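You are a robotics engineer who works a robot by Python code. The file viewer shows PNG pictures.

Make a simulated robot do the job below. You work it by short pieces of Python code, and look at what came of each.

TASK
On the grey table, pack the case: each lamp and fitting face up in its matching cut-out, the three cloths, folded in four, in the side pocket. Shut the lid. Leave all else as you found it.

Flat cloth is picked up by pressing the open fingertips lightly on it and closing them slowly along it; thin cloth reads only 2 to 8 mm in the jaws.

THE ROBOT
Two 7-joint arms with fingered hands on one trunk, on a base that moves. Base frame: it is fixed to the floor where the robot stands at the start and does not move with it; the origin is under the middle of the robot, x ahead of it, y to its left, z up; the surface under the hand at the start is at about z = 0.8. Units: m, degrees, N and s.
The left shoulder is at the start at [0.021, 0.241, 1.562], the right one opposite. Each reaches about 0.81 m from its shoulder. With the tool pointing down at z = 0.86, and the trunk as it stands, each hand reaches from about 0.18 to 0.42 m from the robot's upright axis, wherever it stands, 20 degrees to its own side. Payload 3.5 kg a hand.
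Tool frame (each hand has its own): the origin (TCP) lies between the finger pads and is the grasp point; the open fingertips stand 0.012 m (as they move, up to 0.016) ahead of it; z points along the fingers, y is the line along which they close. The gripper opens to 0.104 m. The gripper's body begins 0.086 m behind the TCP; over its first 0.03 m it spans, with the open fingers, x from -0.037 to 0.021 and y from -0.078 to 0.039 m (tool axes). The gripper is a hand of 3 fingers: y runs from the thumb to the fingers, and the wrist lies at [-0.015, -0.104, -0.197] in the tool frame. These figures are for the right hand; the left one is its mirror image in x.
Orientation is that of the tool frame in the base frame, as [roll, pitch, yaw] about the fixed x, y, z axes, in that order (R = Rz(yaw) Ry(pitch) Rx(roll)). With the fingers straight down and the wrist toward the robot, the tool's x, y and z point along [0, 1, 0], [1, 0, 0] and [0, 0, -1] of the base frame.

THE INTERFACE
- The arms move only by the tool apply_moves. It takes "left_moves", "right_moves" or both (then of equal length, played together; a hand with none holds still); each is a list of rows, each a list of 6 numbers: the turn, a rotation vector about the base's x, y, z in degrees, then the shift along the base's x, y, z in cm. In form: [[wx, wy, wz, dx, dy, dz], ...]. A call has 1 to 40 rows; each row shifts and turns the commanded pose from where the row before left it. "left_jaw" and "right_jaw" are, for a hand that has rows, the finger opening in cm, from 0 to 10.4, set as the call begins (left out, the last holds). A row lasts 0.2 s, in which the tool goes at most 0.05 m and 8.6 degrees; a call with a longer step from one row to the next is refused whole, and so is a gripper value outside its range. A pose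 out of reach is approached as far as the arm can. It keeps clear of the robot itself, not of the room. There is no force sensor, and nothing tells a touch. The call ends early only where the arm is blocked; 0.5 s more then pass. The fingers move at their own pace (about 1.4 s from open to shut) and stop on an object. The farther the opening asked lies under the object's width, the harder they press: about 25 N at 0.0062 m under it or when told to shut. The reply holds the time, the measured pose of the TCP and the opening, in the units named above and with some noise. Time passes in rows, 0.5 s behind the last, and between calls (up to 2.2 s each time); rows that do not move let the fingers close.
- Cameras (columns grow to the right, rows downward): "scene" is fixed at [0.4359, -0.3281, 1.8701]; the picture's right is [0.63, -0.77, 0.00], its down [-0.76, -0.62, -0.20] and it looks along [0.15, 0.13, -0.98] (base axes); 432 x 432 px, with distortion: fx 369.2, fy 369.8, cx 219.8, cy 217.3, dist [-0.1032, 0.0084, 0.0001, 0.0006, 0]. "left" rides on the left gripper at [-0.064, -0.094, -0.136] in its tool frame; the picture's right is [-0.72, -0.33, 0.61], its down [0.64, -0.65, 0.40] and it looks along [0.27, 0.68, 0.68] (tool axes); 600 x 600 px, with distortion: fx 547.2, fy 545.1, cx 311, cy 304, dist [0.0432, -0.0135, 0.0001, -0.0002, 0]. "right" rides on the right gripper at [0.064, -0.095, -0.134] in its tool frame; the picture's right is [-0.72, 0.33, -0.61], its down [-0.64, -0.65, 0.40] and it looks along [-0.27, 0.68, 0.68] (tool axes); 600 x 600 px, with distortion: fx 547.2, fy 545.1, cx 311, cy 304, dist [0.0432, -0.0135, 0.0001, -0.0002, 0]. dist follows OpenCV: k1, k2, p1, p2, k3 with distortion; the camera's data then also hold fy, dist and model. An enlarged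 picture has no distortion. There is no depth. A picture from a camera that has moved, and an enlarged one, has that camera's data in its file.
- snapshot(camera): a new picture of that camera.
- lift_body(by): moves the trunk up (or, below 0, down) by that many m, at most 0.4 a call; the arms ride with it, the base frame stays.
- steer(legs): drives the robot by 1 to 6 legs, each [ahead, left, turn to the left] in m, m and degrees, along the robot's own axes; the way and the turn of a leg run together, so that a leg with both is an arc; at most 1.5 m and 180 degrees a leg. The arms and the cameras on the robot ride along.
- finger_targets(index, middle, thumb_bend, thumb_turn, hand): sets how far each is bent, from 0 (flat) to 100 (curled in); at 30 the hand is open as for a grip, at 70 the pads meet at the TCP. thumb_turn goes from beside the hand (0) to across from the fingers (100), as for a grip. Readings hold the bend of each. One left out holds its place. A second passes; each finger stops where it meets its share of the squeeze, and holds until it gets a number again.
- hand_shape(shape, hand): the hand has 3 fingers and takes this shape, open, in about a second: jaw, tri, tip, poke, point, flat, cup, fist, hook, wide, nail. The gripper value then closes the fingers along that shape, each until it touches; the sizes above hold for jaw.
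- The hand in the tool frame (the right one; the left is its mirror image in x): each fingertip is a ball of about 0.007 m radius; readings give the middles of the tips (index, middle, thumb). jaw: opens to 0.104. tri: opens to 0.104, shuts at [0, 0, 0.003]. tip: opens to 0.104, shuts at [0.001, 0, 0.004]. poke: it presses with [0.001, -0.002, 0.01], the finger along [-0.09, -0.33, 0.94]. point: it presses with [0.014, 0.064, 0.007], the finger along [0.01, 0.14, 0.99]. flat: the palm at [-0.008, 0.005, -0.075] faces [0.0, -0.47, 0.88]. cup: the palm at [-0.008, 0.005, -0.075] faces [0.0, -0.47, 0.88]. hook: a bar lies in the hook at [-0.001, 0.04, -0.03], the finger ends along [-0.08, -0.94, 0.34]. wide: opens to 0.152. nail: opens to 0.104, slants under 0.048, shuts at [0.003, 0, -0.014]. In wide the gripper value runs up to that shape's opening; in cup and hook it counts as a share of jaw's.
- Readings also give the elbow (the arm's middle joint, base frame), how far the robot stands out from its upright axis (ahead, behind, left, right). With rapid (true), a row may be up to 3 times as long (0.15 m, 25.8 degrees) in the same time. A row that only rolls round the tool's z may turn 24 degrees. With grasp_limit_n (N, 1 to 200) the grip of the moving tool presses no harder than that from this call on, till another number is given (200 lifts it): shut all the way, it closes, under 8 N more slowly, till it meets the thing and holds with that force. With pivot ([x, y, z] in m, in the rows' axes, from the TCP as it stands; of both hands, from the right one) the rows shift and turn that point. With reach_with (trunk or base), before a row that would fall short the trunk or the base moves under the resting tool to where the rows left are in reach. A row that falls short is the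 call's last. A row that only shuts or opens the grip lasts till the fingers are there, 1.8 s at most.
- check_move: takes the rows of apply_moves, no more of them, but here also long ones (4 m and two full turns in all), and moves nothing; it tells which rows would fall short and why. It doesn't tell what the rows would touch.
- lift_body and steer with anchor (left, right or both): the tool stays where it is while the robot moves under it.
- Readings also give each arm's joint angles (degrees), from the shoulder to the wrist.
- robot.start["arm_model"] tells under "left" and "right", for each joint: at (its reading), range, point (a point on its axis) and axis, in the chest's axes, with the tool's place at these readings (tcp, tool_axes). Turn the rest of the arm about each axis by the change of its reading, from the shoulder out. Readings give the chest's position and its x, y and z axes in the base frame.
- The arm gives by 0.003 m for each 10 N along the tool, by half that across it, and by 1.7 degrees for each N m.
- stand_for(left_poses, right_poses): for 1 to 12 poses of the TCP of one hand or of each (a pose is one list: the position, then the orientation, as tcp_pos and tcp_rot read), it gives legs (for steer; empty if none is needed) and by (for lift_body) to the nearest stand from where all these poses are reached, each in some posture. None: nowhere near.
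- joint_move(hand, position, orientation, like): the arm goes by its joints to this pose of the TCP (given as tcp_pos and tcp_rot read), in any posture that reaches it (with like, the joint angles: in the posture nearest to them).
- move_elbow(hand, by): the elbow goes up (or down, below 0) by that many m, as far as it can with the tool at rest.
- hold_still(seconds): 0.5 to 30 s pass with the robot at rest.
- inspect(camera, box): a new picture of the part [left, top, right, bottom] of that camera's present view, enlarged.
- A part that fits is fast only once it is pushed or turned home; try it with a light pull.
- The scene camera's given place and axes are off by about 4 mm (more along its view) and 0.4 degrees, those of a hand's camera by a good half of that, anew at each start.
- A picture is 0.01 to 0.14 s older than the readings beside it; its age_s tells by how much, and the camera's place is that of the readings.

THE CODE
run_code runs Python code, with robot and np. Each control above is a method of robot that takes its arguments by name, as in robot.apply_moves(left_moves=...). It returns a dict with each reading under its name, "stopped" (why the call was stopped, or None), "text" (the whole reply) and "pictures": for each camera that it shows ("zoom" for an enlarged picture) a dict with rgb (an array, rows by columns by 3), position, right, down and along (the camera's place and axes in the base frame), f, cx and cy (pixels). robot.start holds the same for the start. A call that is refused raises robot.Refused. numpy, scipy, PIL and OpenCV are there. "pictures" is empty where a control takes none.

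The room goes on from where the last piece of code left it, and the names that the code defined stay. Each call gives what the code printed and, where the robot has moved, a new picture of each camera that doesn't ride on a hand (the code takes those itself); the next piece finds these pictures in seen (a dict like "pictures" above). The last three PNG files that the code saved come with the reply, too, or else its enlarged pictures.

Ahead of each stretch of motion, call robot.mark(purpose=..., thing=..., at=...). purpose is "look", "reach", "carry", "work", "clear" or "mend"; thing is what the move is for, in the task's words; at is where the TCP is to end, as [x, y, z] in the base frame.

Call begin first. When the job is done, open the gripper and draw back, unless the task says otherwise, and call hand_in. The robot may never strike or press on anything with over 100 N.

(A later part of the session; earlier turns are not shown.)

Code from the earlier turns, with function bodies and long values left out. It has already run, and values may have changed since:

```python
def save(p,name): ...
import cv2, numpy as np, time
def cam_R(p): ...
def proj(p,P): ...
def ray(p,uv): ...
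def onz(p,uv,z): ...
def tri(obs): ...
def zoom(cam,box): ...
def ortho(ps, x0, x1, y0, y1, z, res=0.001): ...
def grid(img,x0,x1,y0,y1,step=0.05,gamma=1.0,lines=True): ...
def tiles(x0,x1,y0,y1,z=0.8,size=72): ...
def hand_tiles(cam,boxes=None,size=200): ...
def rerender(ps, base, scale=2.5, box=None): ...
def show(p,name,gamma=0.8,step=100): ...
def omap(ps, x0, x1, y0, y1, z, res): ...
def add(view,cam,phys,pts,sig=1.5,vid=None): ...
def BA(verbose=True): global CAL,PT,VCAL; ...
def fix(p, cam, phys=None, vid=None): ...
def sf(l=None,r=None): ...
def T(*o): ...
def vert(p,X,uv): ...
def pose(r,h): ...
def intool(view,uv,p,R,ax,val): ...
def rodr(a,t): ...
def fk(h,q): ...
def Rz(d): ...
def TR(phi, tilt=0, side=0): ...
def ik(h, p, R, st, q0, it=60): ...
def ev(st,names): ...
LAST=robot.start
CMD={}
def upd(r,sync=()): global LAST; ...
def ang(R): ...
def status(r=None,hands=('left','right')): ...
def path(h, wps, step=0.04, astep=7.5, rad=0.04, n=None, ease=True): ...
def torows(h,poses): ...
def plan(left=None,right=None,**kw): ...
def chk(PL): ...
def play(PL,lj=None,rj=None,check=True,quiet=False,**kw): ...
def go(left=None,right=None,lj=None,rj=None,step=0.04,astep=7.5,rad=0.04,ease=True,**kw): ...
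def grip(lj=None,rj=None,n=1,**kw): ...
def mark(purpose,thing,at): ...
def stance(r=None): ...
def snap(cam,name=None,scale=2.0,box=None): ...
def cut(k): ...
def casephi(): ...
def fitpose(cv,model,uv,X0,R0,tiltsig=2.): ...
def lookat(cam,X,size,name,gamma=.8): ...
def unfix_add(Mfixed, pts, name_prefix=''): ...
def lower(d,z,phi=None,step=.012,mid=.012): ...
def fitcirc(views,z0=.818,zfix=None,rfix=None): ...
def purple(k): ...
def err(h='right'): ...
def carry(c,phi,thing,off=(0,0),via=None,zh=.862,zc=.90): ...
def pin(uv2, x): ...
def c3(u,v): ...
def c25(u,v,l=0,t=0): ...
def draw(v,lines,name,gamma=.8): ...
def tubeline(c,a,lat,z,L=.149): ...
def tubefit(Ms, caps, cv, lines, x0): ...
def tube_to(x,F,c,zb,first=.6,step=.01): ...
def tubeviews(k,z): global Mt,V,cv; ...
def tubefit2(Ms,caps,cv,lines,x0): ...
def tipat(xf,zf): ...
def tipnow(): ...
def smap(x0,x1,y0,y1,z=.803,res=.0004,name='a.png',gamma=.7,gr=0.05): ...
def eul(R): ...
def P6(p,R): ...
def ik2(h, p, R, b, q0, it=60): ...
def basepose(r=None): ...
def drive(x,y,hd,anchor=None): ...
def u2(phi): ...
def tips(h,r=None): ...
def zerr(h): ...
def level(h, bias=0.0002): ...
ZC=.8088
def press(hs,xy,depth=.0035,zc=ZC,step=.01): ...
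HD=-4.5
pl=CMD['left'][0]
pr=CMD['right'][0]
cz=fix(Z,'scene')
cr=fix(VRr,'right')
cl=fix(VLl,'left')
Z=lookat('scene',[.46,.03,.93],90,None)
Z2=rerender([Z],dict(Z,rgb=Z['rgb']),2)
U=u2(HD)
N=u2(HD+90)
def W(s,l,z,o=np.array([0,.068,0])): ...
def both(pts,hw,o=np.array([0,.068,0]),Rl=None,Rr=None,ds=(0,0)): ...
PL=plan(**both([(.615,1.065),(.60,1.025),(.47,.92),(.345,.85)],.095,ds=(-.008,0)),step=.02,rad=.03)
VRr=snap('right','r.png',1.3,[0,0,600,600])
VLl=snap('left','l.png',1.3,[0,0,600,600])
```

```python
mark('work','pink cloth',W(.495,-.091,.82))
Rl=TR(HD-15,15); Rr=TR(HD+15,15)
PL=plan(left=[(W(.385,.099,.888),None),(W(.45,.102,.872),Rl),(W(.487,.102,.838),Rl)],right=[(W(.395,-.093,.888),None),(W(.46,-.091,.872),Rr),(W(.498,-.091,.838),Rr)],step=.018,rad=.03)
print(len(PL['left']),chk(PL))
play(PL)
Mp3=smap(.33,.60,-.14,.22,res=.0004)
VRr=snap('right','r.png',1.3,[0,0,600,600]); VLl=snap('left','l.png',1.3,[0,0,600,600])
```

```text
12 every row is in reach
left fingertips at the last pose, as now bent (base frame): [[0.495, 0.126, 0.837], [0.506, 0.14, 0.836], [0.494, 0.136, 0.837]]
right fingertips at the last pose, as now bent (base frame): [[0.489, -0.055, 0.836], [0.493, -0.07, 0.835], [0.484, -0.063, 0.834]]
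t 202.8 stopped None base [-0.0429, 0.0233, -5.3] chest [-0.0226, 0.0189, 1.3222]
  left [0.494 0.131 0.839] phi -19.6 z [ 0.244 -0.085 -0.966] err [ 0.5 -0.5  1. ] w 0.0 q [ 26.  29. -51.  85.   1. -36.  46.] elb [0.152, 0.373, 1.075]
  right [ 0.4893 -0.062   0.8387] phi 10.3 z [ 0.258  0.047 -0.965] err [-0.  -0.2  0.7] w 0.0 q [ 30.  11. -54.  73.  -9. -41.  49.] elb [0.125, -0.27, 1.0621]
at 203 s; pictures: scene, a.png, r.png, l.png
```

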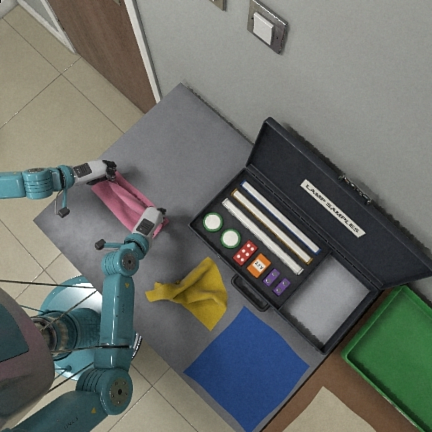

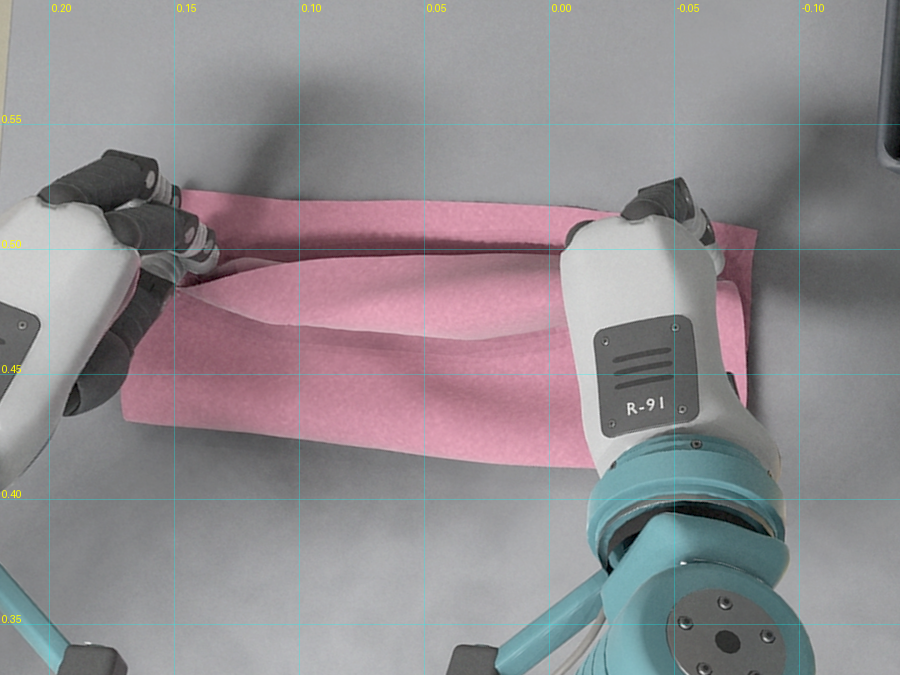

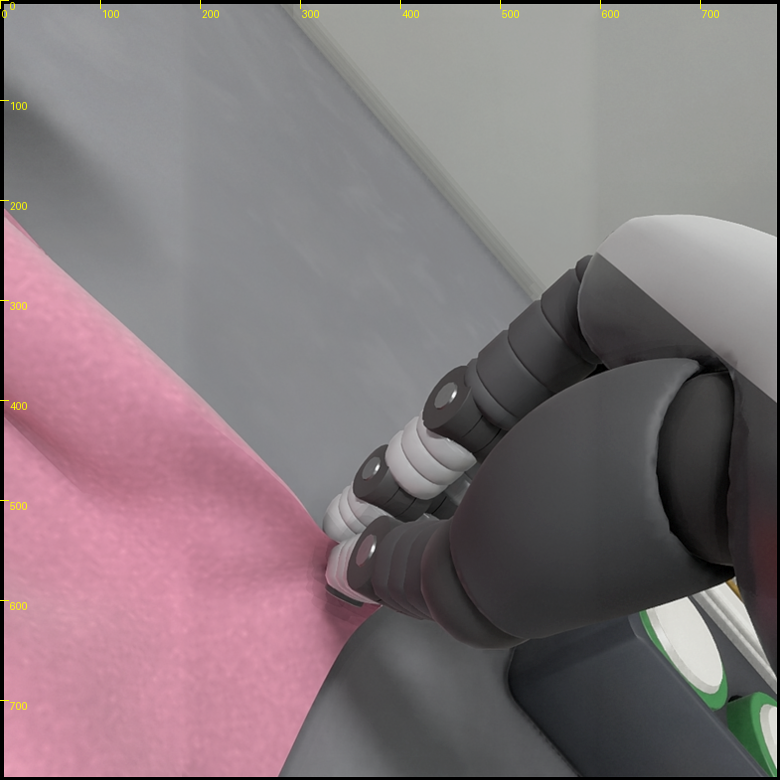

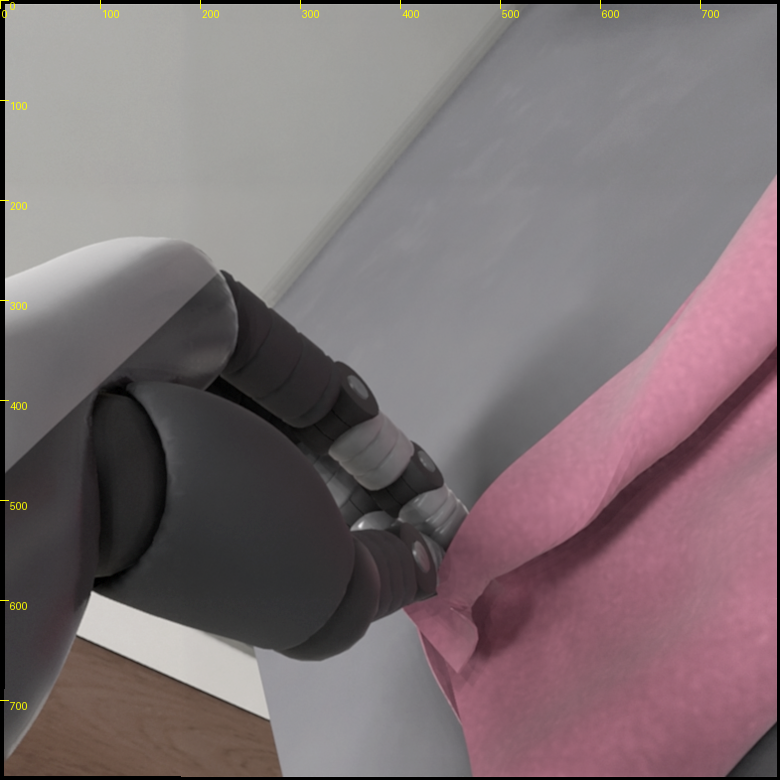

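```python
Rl=TR(HD-15,6); Rr=TR(HD+15,6)
go(left=[(W(.468,.102,.829),None),(W(.455,.102,.8205),Rl)],right=[(W(.480,-.091,.829),None),(W(.468,-.091,.8205),Rr)],step=.008,rad=.01)
Mp3=smap(.35,.56,-.14,.22,res=.0005,name='a0.png')
mark('clear','pink cloth',W(.47,-.091,.87))
grip(lj=6,rj=6,n=3)
Mp3=smap(.35,.56,-.14,.22,res=.0004)
VRr=snap('right','r.png',1.3,[0,0,600,600])
```

```text
t 204.8 stopped None base [-0.0429, 0.0233, -5.3] chest [-0.0224, 0.0191, 1.3222]
  left [0.4617 0.1339 0.8212] phi -19.6 z [ 0.101 -0.032 -0.994] err [ 0.1 -0.1  0.7] w 0.0 q [ 27.  30. -54.  87.   9. -44.  42.] elb [0.154, 0.377, 1.078]
  right [ 0.4598 -0.06    0.8209] phi 10.4 z [ 0.102  0.015 -0.995] err [ 0.4 -0.6  0.4] w 0.0 q [ 31.  11. -56.  74.   1. -49.  44.] elb [0.128, -0.27, 1.063]
t 206.3 stopped None base [-0.0429, 0.0233, -5.3] chest [-0.0225, 0.019, 1.3222]
  left [0.4618 0.1337 0.8213] phi -19.6 z [ 0.101 -0.032 -0.994] err [ 0.2 -0.3  0.8] w 0.0592 q [ 27.  30. -54.  87.   9. -44.  42.] elb [0.154, 0.377, 1.078]
  right [ 0.4599 -0.0596  0.8212] phi 10.5 z [ 0.102  0.015 -0.995] err [ 0.5 -0.2  0.7] w 0.0586 q [ 31.  11. -56.  74.   1. -49.  44.] elb [0.128, -0.27, 1.063]
at 206 s; pictures: scene, a0.png, a.png, r.png
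```

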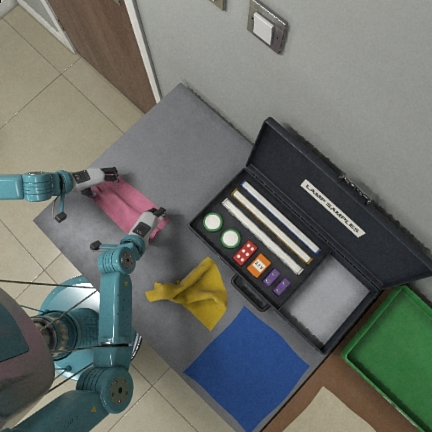

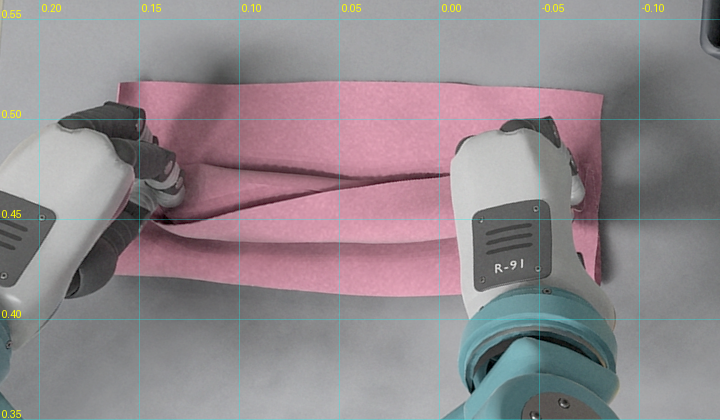

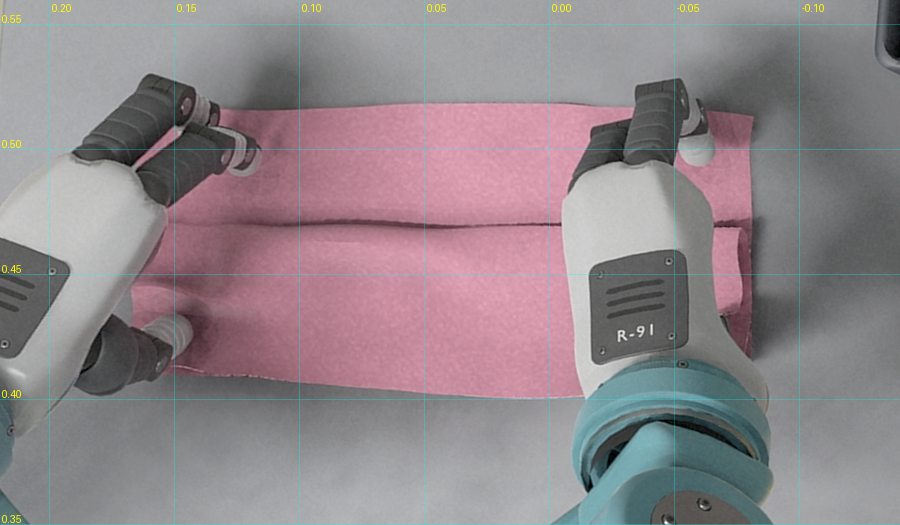

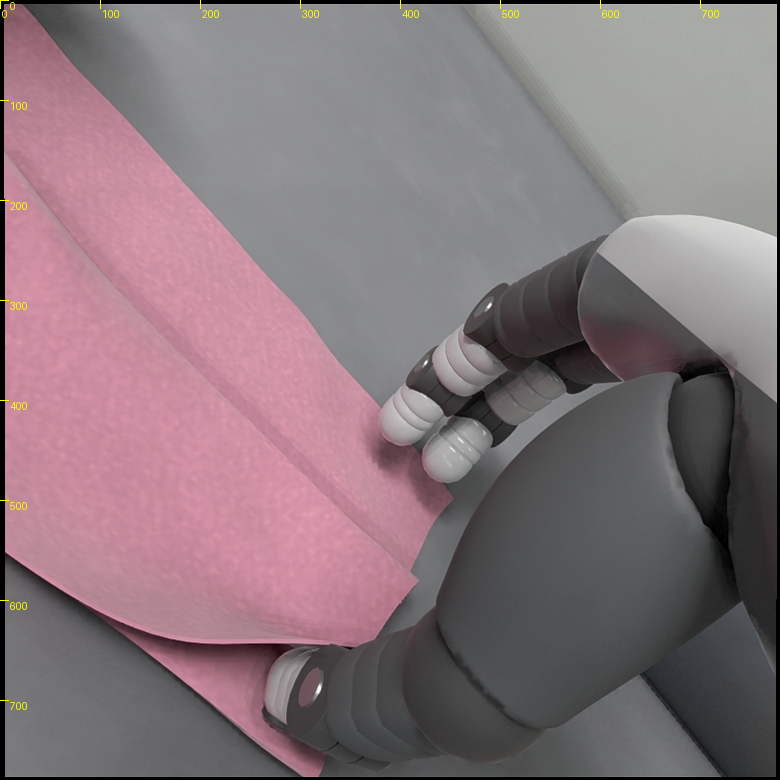

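```python
mark('mend','pink cloth',W(.47,-.091,.85))
Rl=TR(HD-15,1.5); Rr=TR(HD+15,1.5)
go(left=[(W(.445,.102,.855),Rl)],right=[(W(.455,-.091,.855),Rr)],step=.015)
Mp3=smap(.35,.56,-.14,.22,res=.0004)
VRr=snap('right','r.png',1.3,[0,0,600,600]); VLl=snap('left','l.png',1.3,[0,0,600,600])
```

```text
t 207.5 stopped None base [-0.0429, 0.0233, -5.3] chest [-0.0225, 0.019, 1.3222]
  left [0.4521 0.1342 0.8557] phi -19.6 z [ 0.027 -0.012 -1.   ] err [ 0.5 -0.6  0.7] w 0.0592 q [ 30.  33. -54.  94.  17. -54.  40.] elb [0.165, 0.388, 1.091]
  right [ 0.4464 -0.0587  0.8559] phi 10.5 z [ 0.025  0.001 -1.   ] err [-0.1 -0.3  0.9] w 0.0586 q [ 33.  13. -55.  83.   7. -60.  40.] elb [0.134, -0.28, 1.069]
at 208 s; pictures: scene, a.png, r.png, l.png
```

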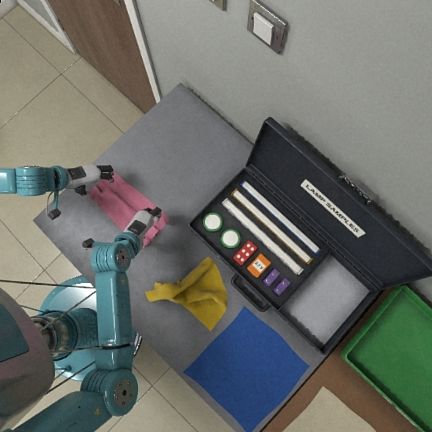

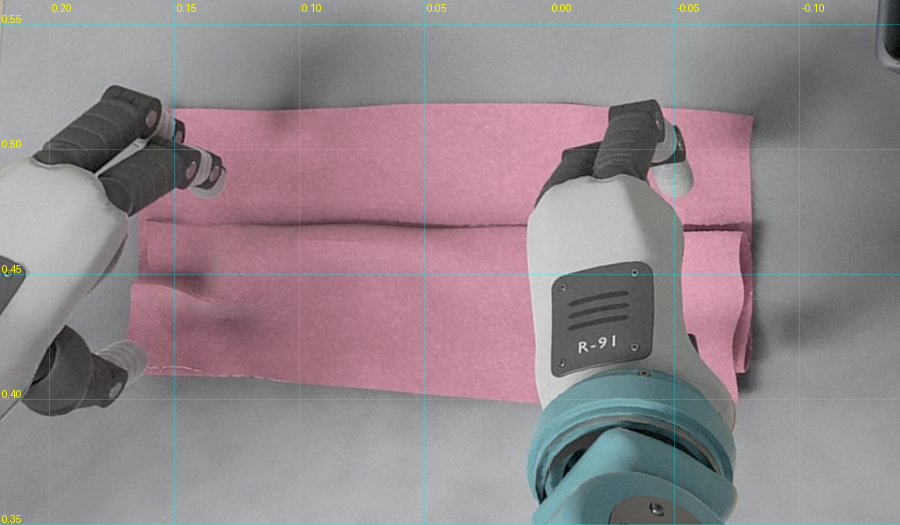

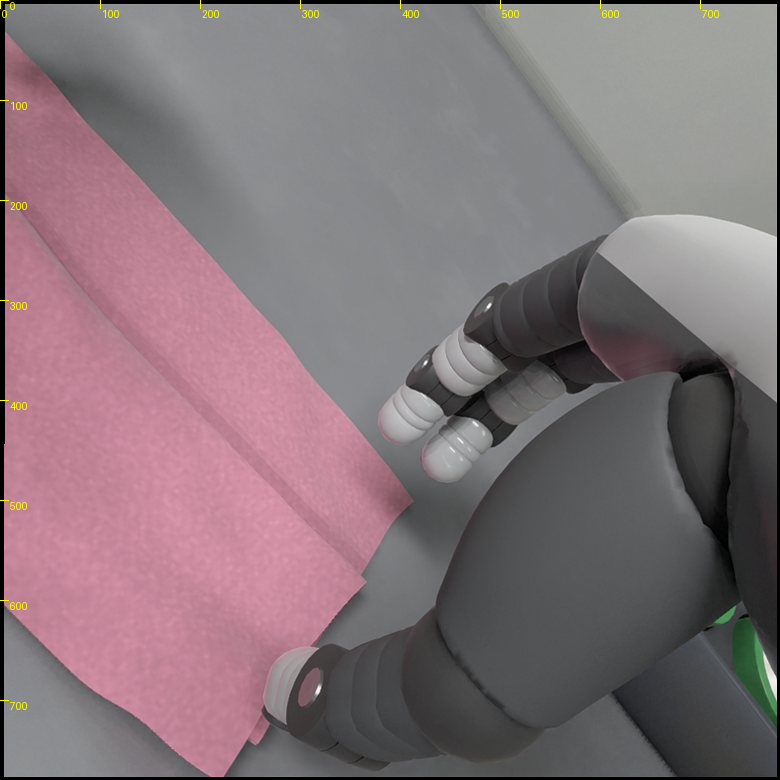

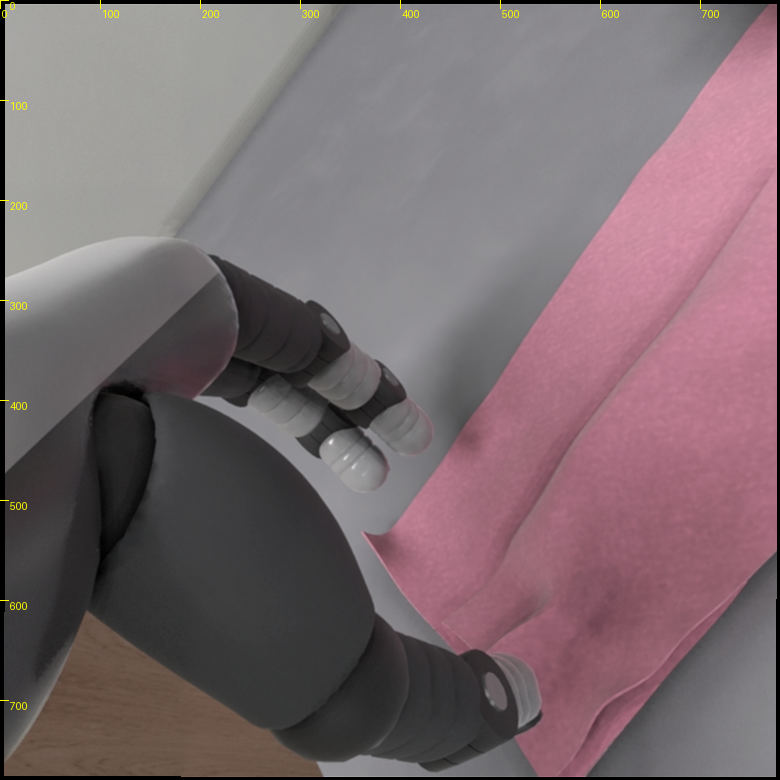

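```python
Rl=TR(HD-8,1.5); Rr=TR(HD+8,1.5)
tl=np.array([.439,.143,.838]); tr=np.array([.427,-.054,.838])
go(left=[(tl,Rl)],right=[(tr,Rr)],lj=3.0,rj=3.0,step=.008)
press(['left','right'],dict(left=tl,right=tr),depth=.003,zc=ZC+.001)
VRr=snap('right','r1.png',2,[150,250,450,600]); VLl=snap('left','l1.png',2,[150,250,450,600])
```

```text
t 209.0 stopped None base [-0.0429, 0.0233, -5.3] chest [-0.0225, 0.0189, 1.3228]
  left [0.44   0.1427 0.8393] phi -12.5 z [ 0.025 -0.007 -1.   ] err [ 1.  -0.3  1.3] w 0.0278 q [ 26.  32. -53.  95.   9. -56.  49.] elb [0.15, 0.385, 1.081]
  right [ 0.4271 -0.0545  0.839 ] phi 3.7 z [ 0.024  0.002 -1.   ] err [ 0.1 -0.5  1. ] w 0.0259 q [ 28.  10. -54.  84.  -2. -63.  49.] elb [0.115, -0.267, 1.057]
left level by -0.1
right level by 1.1
t 210.6 stopped None base [-0.0429, 0.0233, -5.3] chest [-0.0237, 0.0188, 1.323]
  left [0.4387 0.1419 0.8134] phi -12.5 z [ 0.023 -0.007 -1.   ] err [ 0.4 -1.3  4.4] w 0.0285 q [ 25.  30. -53.  89.   7. -52.  49.] elb [0.147, 0.376, 1.075]
  right [ 0.4275 -0.0534  0.8128] phi 3.3 z [ 0.014  0.003 -1.   ] err [0.6 0.2 4.6] w 0.0298 q [ 28.   9. -55.  77.  -3. -58.  50.] elb [0.115, -0.257, 1.055]
left [[0.4588 0.1313 0.8105]
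 [0.462  0.1472 0.8094]
 [0.4169 0.1484 0.8102]]
right [[ 0.4487 -0.0458  0.8094]
 [ 0.4494 -0.0631  0.8093]
 [ 0.4045 -0.0558  0.8097]]
at 211 s; pictures: scene, r1.png, l1.png
```

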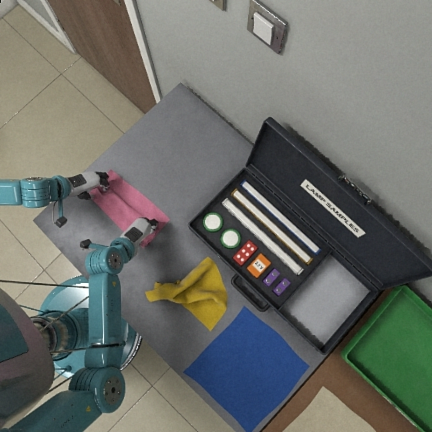

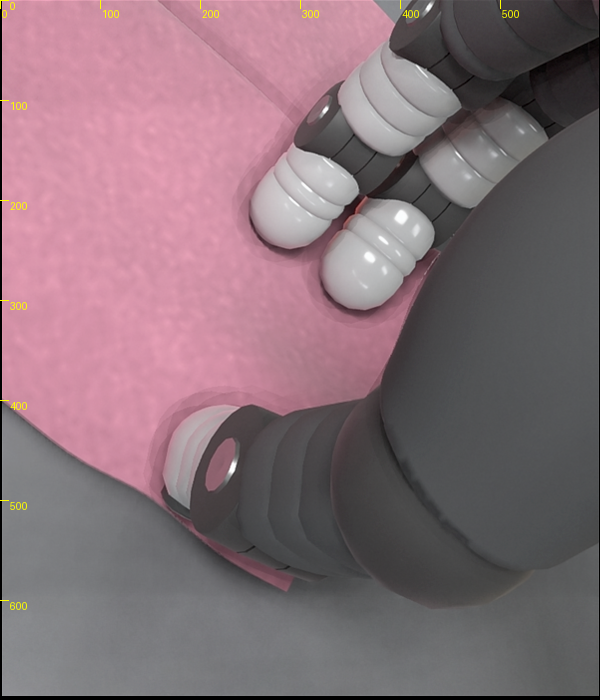

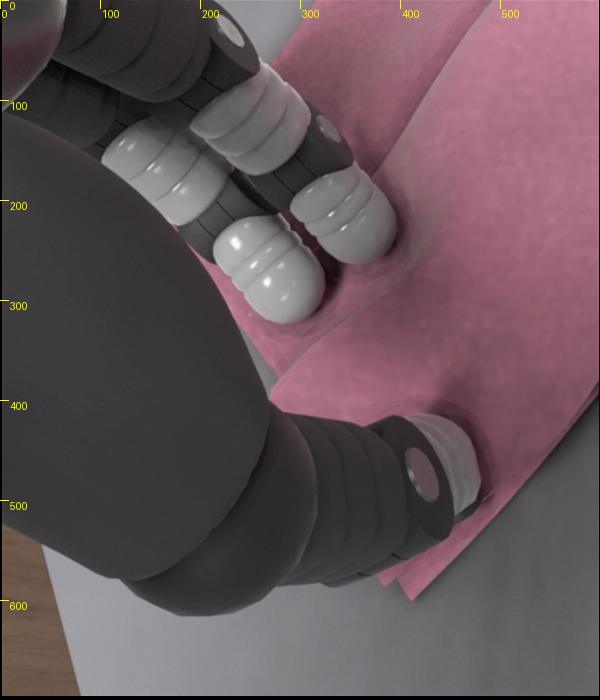

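```python
pl,Rl=CMD['left']; pr,Rr=CMD['right']
play({'left':[(pl+[0,0,.0015],Rl)]*5,'right':[(pr+[0,0,.0015],Rr)]*5},lj=0,rj=0,check=False)
print(LAST['left_fingertips'],LAST['right_fingertips'])
VRr=snap('right','r1.png',2,[150,250,450,600])
go(left=[(pl+[0.008,0,.03],None)],right=[(pr+[.008,0,.03],None)],step=.01)
VRr=snap('right','r.png',1.3,[0,0,600,600]); VLl=snap('left','l.png',1.3,[0,0,600,600])
Mp3=smap(.35,.56,-.14,.22,res=.0004)
```

```text
t 212.3 stopped None base [-0.0429, 0.0233, -5.3] chest [-0.0236, 0.0189, 1.3229]
  left [0.4392 0.1414 0.8153] phi -12.5 z [ 0.03 -0.01 -1.  ] err [ 0.9 -1.8  4.8] w 0.0 q [ 25.  30. -53.  90.   7. -52.  49.] elb [0.146, 0.376, 1.074]
  right [ 0.4268 -0.0527  0.8137] phi 3.4 z [ 0.01   0.001 -1.   ] err [-0.1  0.9  4. ] w 0.0 q [ 28.   9. -55.  77.  -3. -59.  49.] elb [0.115, -0.257, 1.055]
[[-0.0068, 0.0033, 0.0039], [0.0126, 0.0045, 0.005], [0.0002, -0.0132, 0.0044]] [[0.0059, 0.0034, 0.0052], [-0.0102, 0.0041, 0.0037], [-0.0003, -0.0111, 0.0043]]
t 214.7 stopped None base [-0.0429, 0.0233, -5.3] chest [-0.0226, 0.019, 1.3223]
  left [0.4466 0.1427 0.8397] phi -12.4 z [ 0.025 -0.007 -1.   ] err [ 0.3 -0.5  0.7] w 0.0 q [ 26.  31. -52.  94.  10. -56.  47.] elb [0.154, 0.382, 1.081]
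  right [ 0.4356 -0.0543  0.8392] phi 3.3 z [ 0.009 -0.003 -1.   ] err [ 0.7 -0.7  1. ] w 0.0 q [ 30.  10. -55.  81.   0. -63.  48.] elb [0.125, -0.263, 1.061]
at 215 s; pictures: scene, r.png, l.png, a.png
```

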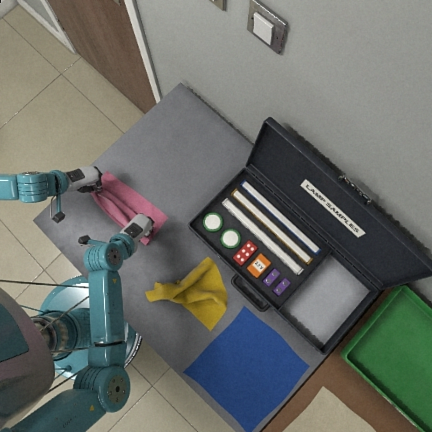

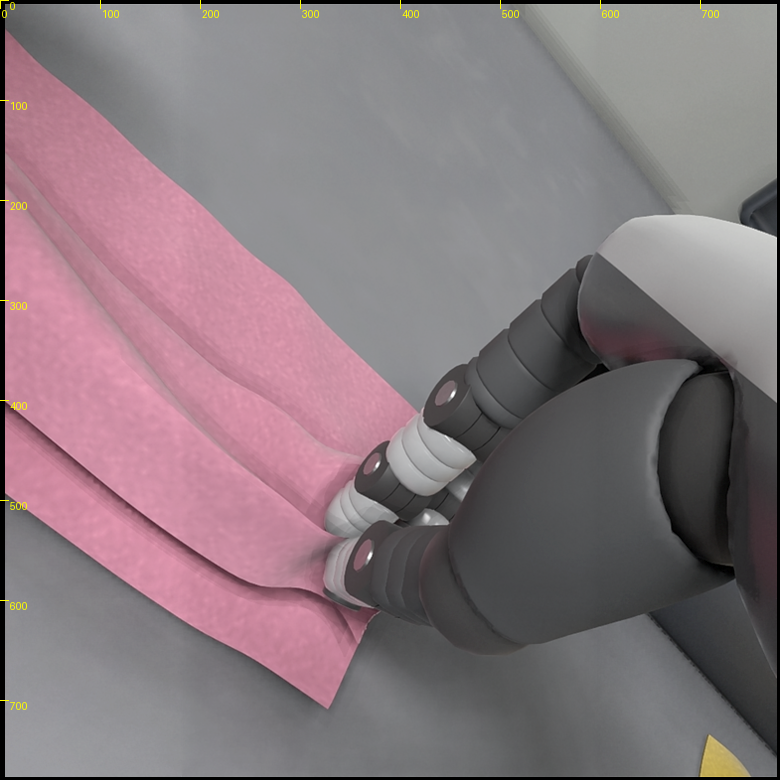

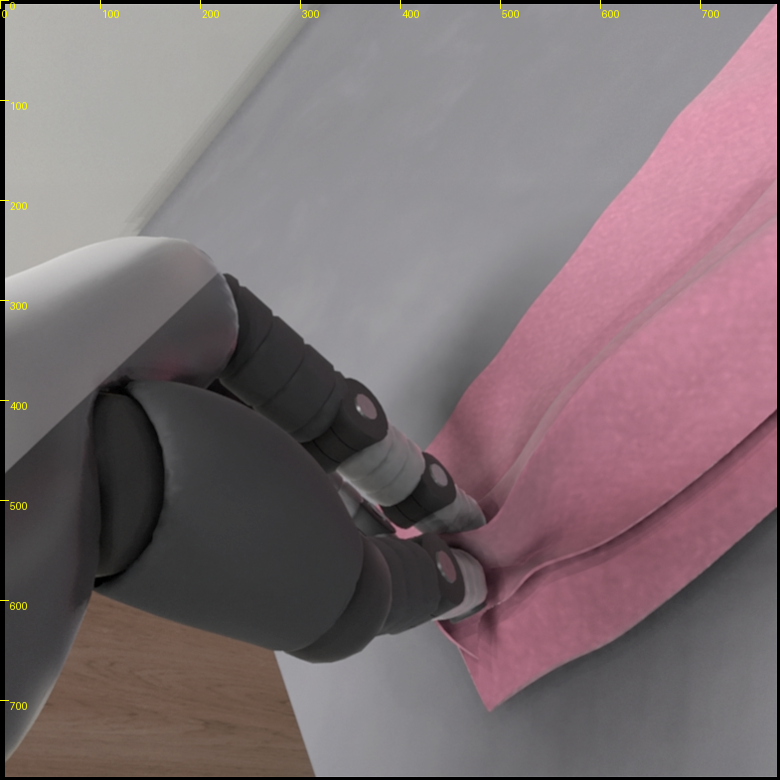

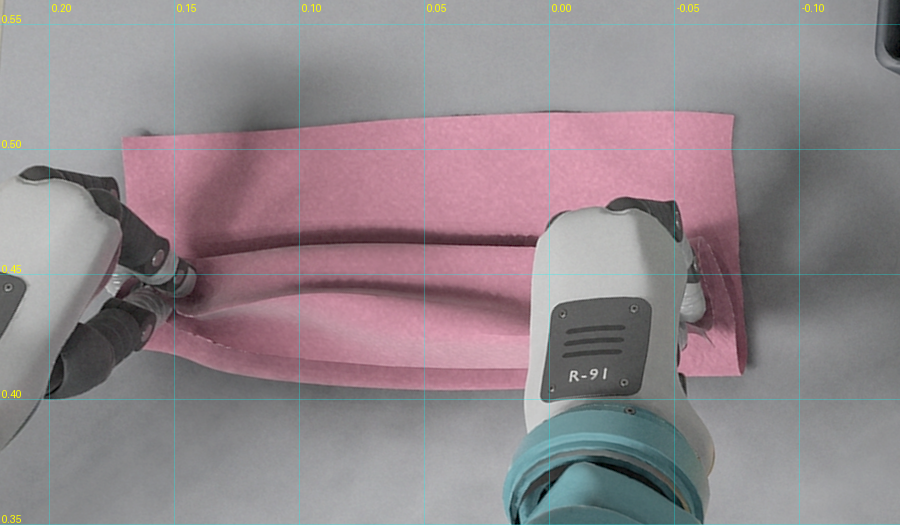

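```python
pl,Rl=CMD['left']; pr,Rr=CMD['right']
go(left=[(pl+[-.012,0,-.014],None)],right=[(pr+[-.02,0,-.014],None)],step=.01)
grip(lj=3.0,rj=3.0,n=2)
Rl=TR(HD-12,1.2); Rr=TR(HD+12,1.0)
pl=CMD['left'][0]; pr=CMD['right'][0]
go(left=[(pl+[0,0,.035],None),(np.array([.465,.147,.86]),Rl)],right=[(pr+[0,0,.035],None),(np.array([.47,-.052,.86]),Rr)],step=.02,rad=.015)
Mp3=smap(.35,.56,-.14,.22,res=.0004,gr=.02)
VRr=snap('right','r.png',1.3,[0,0,600,600]); VLl=snap('left','l.png',1.3,[0,0,600,600])
```

```text
t 215.8 stopped None base [-0.0429, 0.0233, -5.3] chest [-0.0226, 0.019, 1.3223]
  left [0.4351 0.1426 0.8255] phi -12.4 z [ 0.025 -0.007 -1.   ] err [ 0.8 -0.6  0.5] w 0.0 q [ 24.  31. -52.  93.   8. -55.  49.] elb [0.144, 0.382, 1.076]
  right [ 0.415  -0.054   0.8258] phi 3.3 z [ 0.009 -0.001 -1.   ] err [ 0.1 -0.4  1.6] w 0.0 q [ 27.  11. -56.  83.  -2. -63.  50.] elb [0.109, -0.268, 1.053]
t 217.3 stopped None base [-0.0429, 0.0233, -5.3] chest [-0.0225, 0.019, 1.3223]
  left [0.4351 0.1425 0.8255] phi -12.5 z [ 0.025 -0.007 -1.   ] err [ 0.8 -0.7  0.5] w 0.0298 q [ 24.  31. -52.  93.   8. -55.  49.] elb [0.144, 0.382, 1.076]
  right [ 0.415  -0.054   0.8248] phi 3.3 z [ 0.009 -0.001 -1.   ] err [ 0.1 -0.4  0.6] w 0.031 q [ 27.  11. -56.  83.  -2. -63.  50.] elb [0.109, -0.267, 1.053]
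t 219.0 stopped None base [-0.0429, 0.0233, -5.3] chest [-0.0225, 0.0188, 1.3223]
  left [0.4655 0.1462 0.861 ] phi -16.3 z [ 0.023 -0.003 -1.   ] err [ 0.5 -0.8  1. ] w 0.0298 q [ 30.  32. -52.  93.  17. -56.  41.] elb [0.169, 0.387, 1.093]
  right [ 0.4707 -0.052   0.8613] phi 7.5 z [ 0.014  0.004 -1.   ] err [0.7 0.  1.3] w 0.031 q [ 36.   8. -53.  76.   7. -61.  41.] elb [0.15, -0.258, 1.076]
at 219 s; pictures: scene, a.png, r.png, l.png
```

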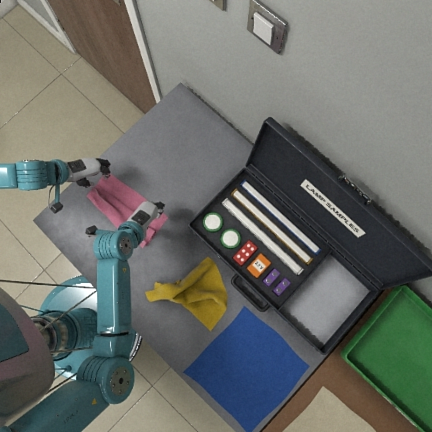

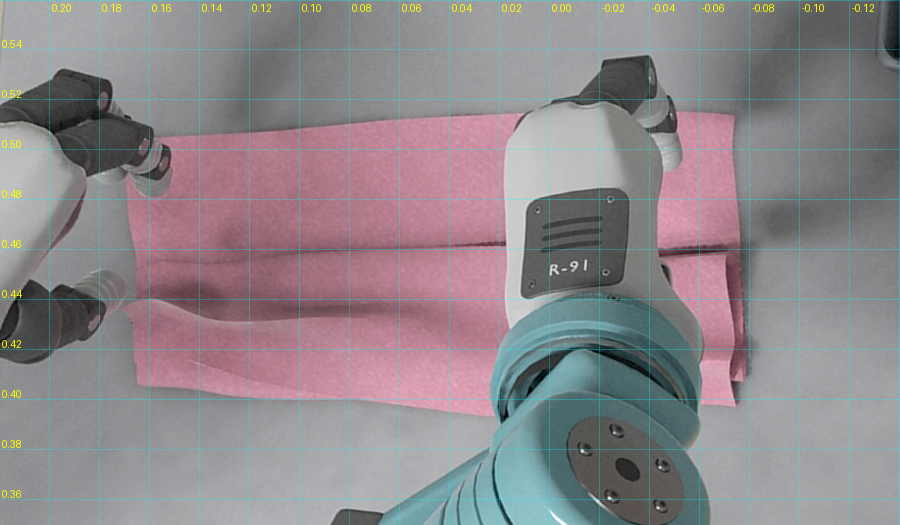

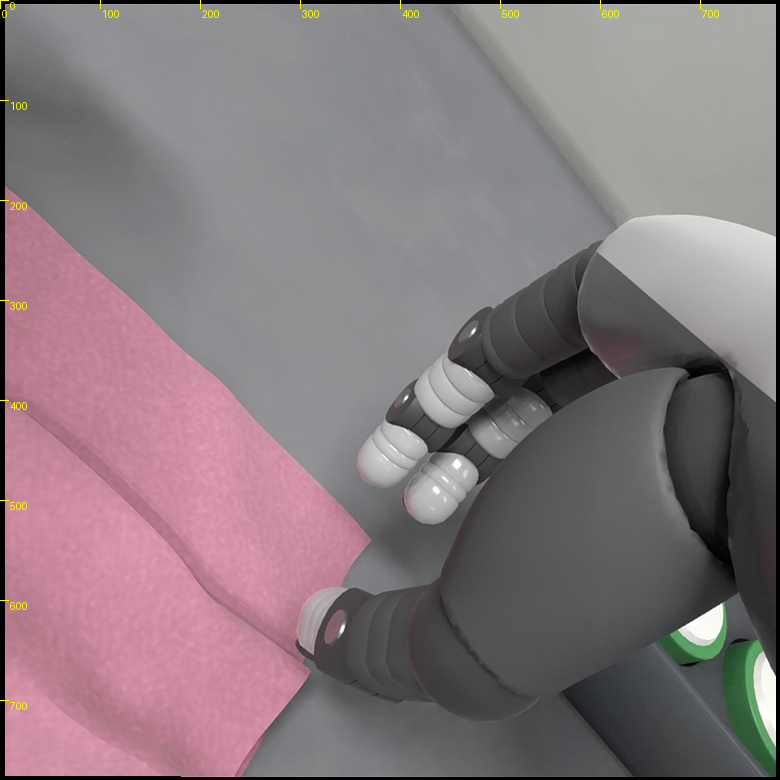

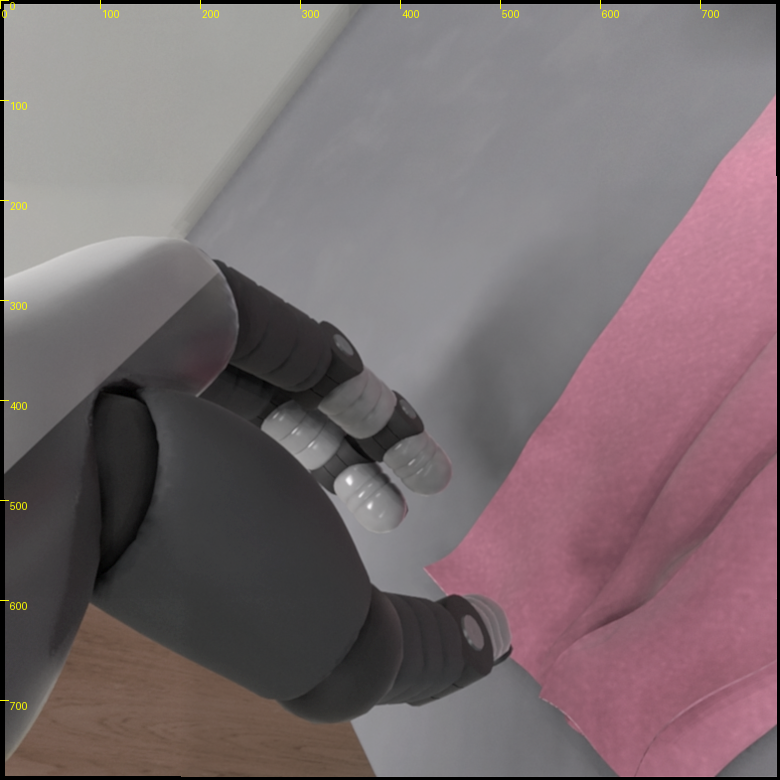

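```python
Rl=TR(-5,1.2); Rr=TR(7,.8)
tl=np.array([.4795,.152,.832]); tr=np.array([.488,-.056,.832])
mark('mend','pink cloth',[.488,-.056,.813])
go(left=[(tl,Rl)],right=[(tr,Rr)],step=.015,astep=5)
press(['left','right'],dict(left=tl,right=tr),depth=.003)
VRr=snap('right','r1.png',2,[150,250,450,600]); VLl=snap('left','l1.png',2,[150,250,450,600])
```

```text
t 220.3 stopped None base [-0.0429, 0.0233, -5.3] chest [-0.0225, 0.0191, 1.3222]
  left [0.48   0.1517 0.8327] phi -5.0 z [ 0.019 -0.003 -1.   ] err [ 0.5 -0.3  0.7] w 0.0298 q [ 30.  27. -51.  85.   8. -57.  51.] elb [0.169, 0.361, 1.08]
  right [ 0.4884 -0.0558  0.8326] phi 6.9 z [ 0.012  0.003 -1.   ] err [0.4 0.2 0.6] w 0.031 q [ 37.   5. -53.  65.   6. -53.  40.] elb [0.159, -0.242, 1.081]
left level by -0.3
right level by 0.1
t 221.6 stopped None base [-0.0429, 0.0233, -5.3] chest [-0.0236, 0.0189, 1.3223]
  left [0.48   0.151  0.8135] phi -5.1 z [ 0.025  0.001 -1.   ] err [ 0.9 -1.2  4.6] w 0.0304 q [ 29.  25. -51.  80.   7. -53.  51.] elb [0.167, 0.352, 1.075]
  right [ 0.4879 -0.056   0.8123] phi 6.9 z [ 0.014  0.003 -1.   ] err [0.2 0.1 3.6] w 0.031 q [ 37.   3. -53.  59.   5. -49.  40.] elb [0.159, -0.234, 1.08]
left [[0.5018 0.1437 0.8102]
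 [0.5034 0.1613 0.8092]
 [0.4573 0.1533 0.8099]]
right [[ 0.5094 -0.047   0.8086]
 [ 0.5112 -0.064   0.809 ]
 [ 0.4647 -0.0587  0.8088]]
at 222 s; pictures: scene, r1.png, l1.png
```

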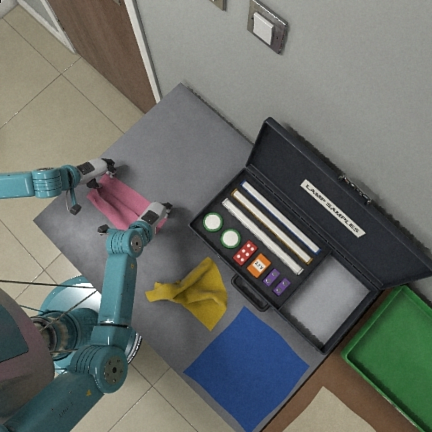

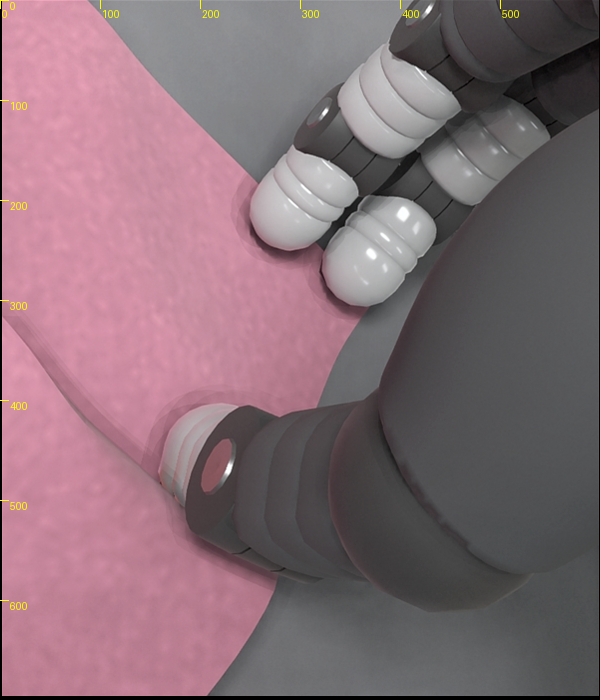

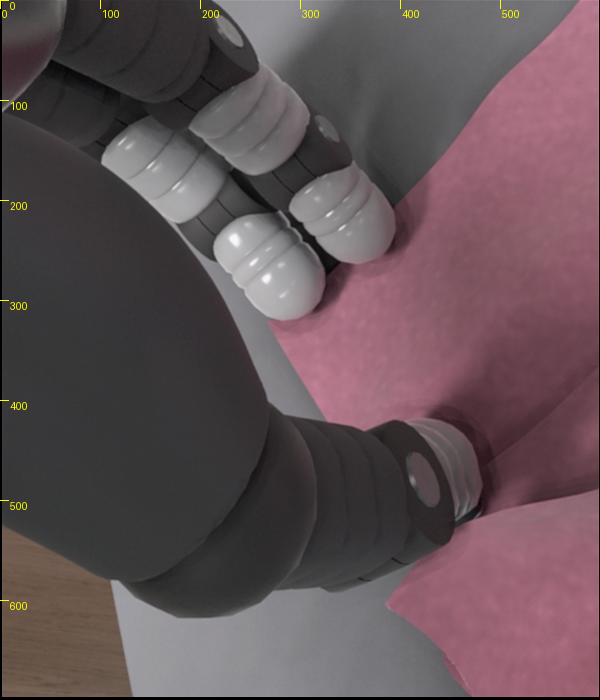

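```python
cl=fix(VLl,'left')
for z in (.802,.806): print(onz(cl,[(490,455),(598,365),(400,197),(270,322),(325,418)],z))
VLl=snap('left','l.png',3,[300,330,600,600])
```

```text
[[0.4569 0.1476 0.802 ]
 [0.4563 0.1262 0.802 ]
 [0.506  0.1371 0.802 ]
 [0.5063 0.1715 0.802 ]
 [0.4821 0.1698 0.802 ]]
[[0.4547 0.1462 0.806 ]
 [0.4541 0.1253 0.806 ]
 [0.5025 0.1359 0.806 ]
 [0.5027 0.1694 0.806 ]
 [0.4792 0.1677 0.806 ]]
at 222 s; pictures: l.png
```

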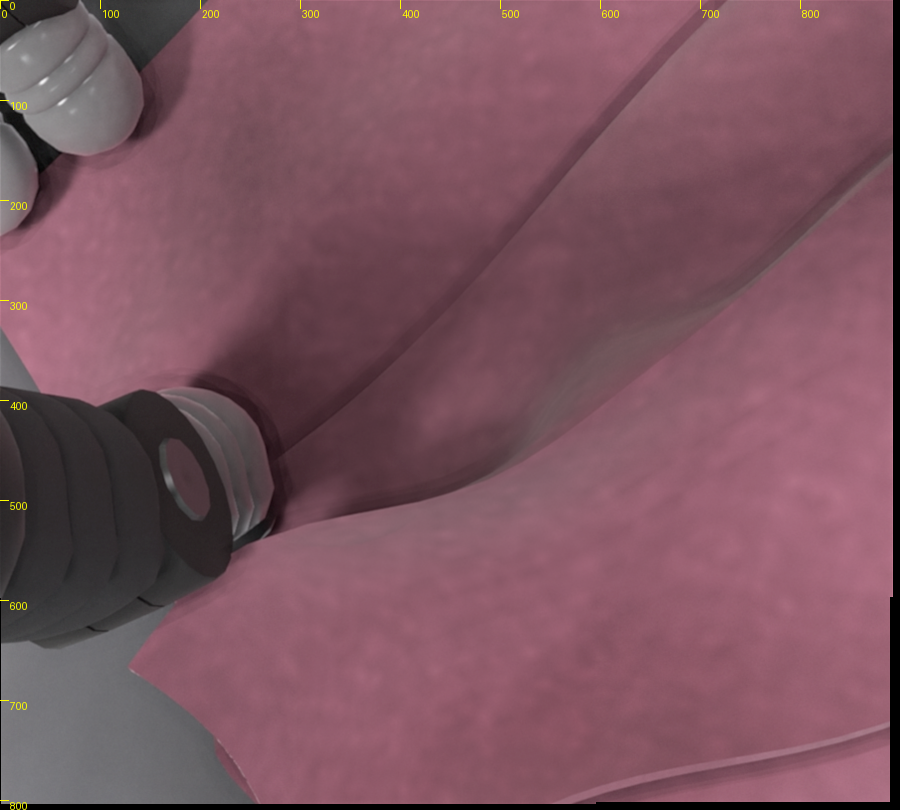

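```python
pl,Rl=CMD['left']
go(left=[(pl+[0.001,0,.012],None)],step=.012,quiet=True)
go(left=[(pl+[0.003,0,.012],None)],lj=2.4,step=.001,quiet=True)
press(['left'],dict(left=[.483,.152]),depth=.003)
VLl=snap('left','l1.png',2,[150,250,450,600])
assert tips('left')[2,0]>.461
pl,Rl=CMD['left']; pr,Rr=CMD['right']
play({'left':[(pl+[0,0,.0005],Rl)]*5,'right':[(pr+[0,0,.0005],Rr)]*5},lj=0,rj=0,check=False)
print(LAST['left_fingertips'],LAST['right_fingertips'])
go(left=[(pl+[-0.003,0,.035],None)],right=[(pr+[-.003,0,.035],None)],step=.012)
print(LAST['left_fingertips'],LAST['right_fingertips'])
VRr=snap('right','r.png',1.3,[0,0,600,600]); VLl=snap('left','l.png',1.3,[0,0,600,600])
Mp3=smap(.35,.56,-.14,.22,res=.0004)
```

```text
left level by 0.0
t 225.2 stopped None base [-0.0429, 0.0233, -5.3] chest [-0.0236, 0.0189, 1.3223]
  left [0.4835 0.1509 0.8129] phi -5.1 z [ 0.028 -0.006 -1.   ] err [ 0.9 -1.5  4.9] w 0.023 q [ 29.  25. -51.  80.   7. -52.  51.] elb [0.168, 0.351, 1.075]
left [[0.5021 0.1428 0.8096]
 [0.5036 0.1601 0.8092]
 [0.4628 0.1531 0.8097]]
t 227.5 stopped None base [-0.0429, 0.0232, -5.3] chest [-0.0233, 0.0187, 1.3222]
  left [0.4836 0.1501 0.8126] phi -5.1 z [ 0.031 -0.006 -1.   ] err [ 1.  -2.3  4.1] w 0.0 q [ 29.  25. -51.  80.   6. -52.  51.] elb [0.168, 0.351, 1.074]
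  right [ 0.4882 -0.0561  0.812 ] phi 6.9 z [ 0.016  0.002 -1.   ] err [0.5 0.  2.8] w 0.0 q [ 37.   3. -53.  59.   5. -49.  40.] elb [0.159, -0.234, 1.08]
[[-0.0042, -0.0074, 0.0012], [0.0122, 0.0022, 0.0041], [0.0035, -0.0051, 0.0022]] [[0.0071, 0.0018, 0.0037], [-0.0098, 0.0013, 0.0041], [-0.0003, -0.0006, 0.0032]]
t 229.0 stopped None base [-0.0429, 0.0233, -5.3] chest [-0.0224, 0.019, 1.3224]
  left [0.4807 0.1518 0.8435] phi -5.1 z [ 0.028 -0.002 -1.   ] err [ 1.1 -0.6  0.5] w 0.0 q [ 29.  27. -50.  87.   8. -58.  50.] elb [0.168, 0.363, 1.08]
  right [ 0.4847 -0.0567  0.845 ] phi 6.9 z [ 0.012  0.001 -1.   ] err [-0.  -0.6  1.3] w 0.0 q [ 37.   7. -54.  69.   7. -56.  41.] elb [0.159, -0.251, 1.081]
[[-0.0061, -0.0069, 0.0014], [0.0116, 0.0022, 0.0049], [0.0036, -0.0002, 0.0016]] [[0.0079, 0.0026, 0.0036], [-0.0103, 0.0021, 0.0027], [-0.0012, 0.0001, 0.0019]]
at 233 s; pictures: scene, r.png, l.png, a.png
```

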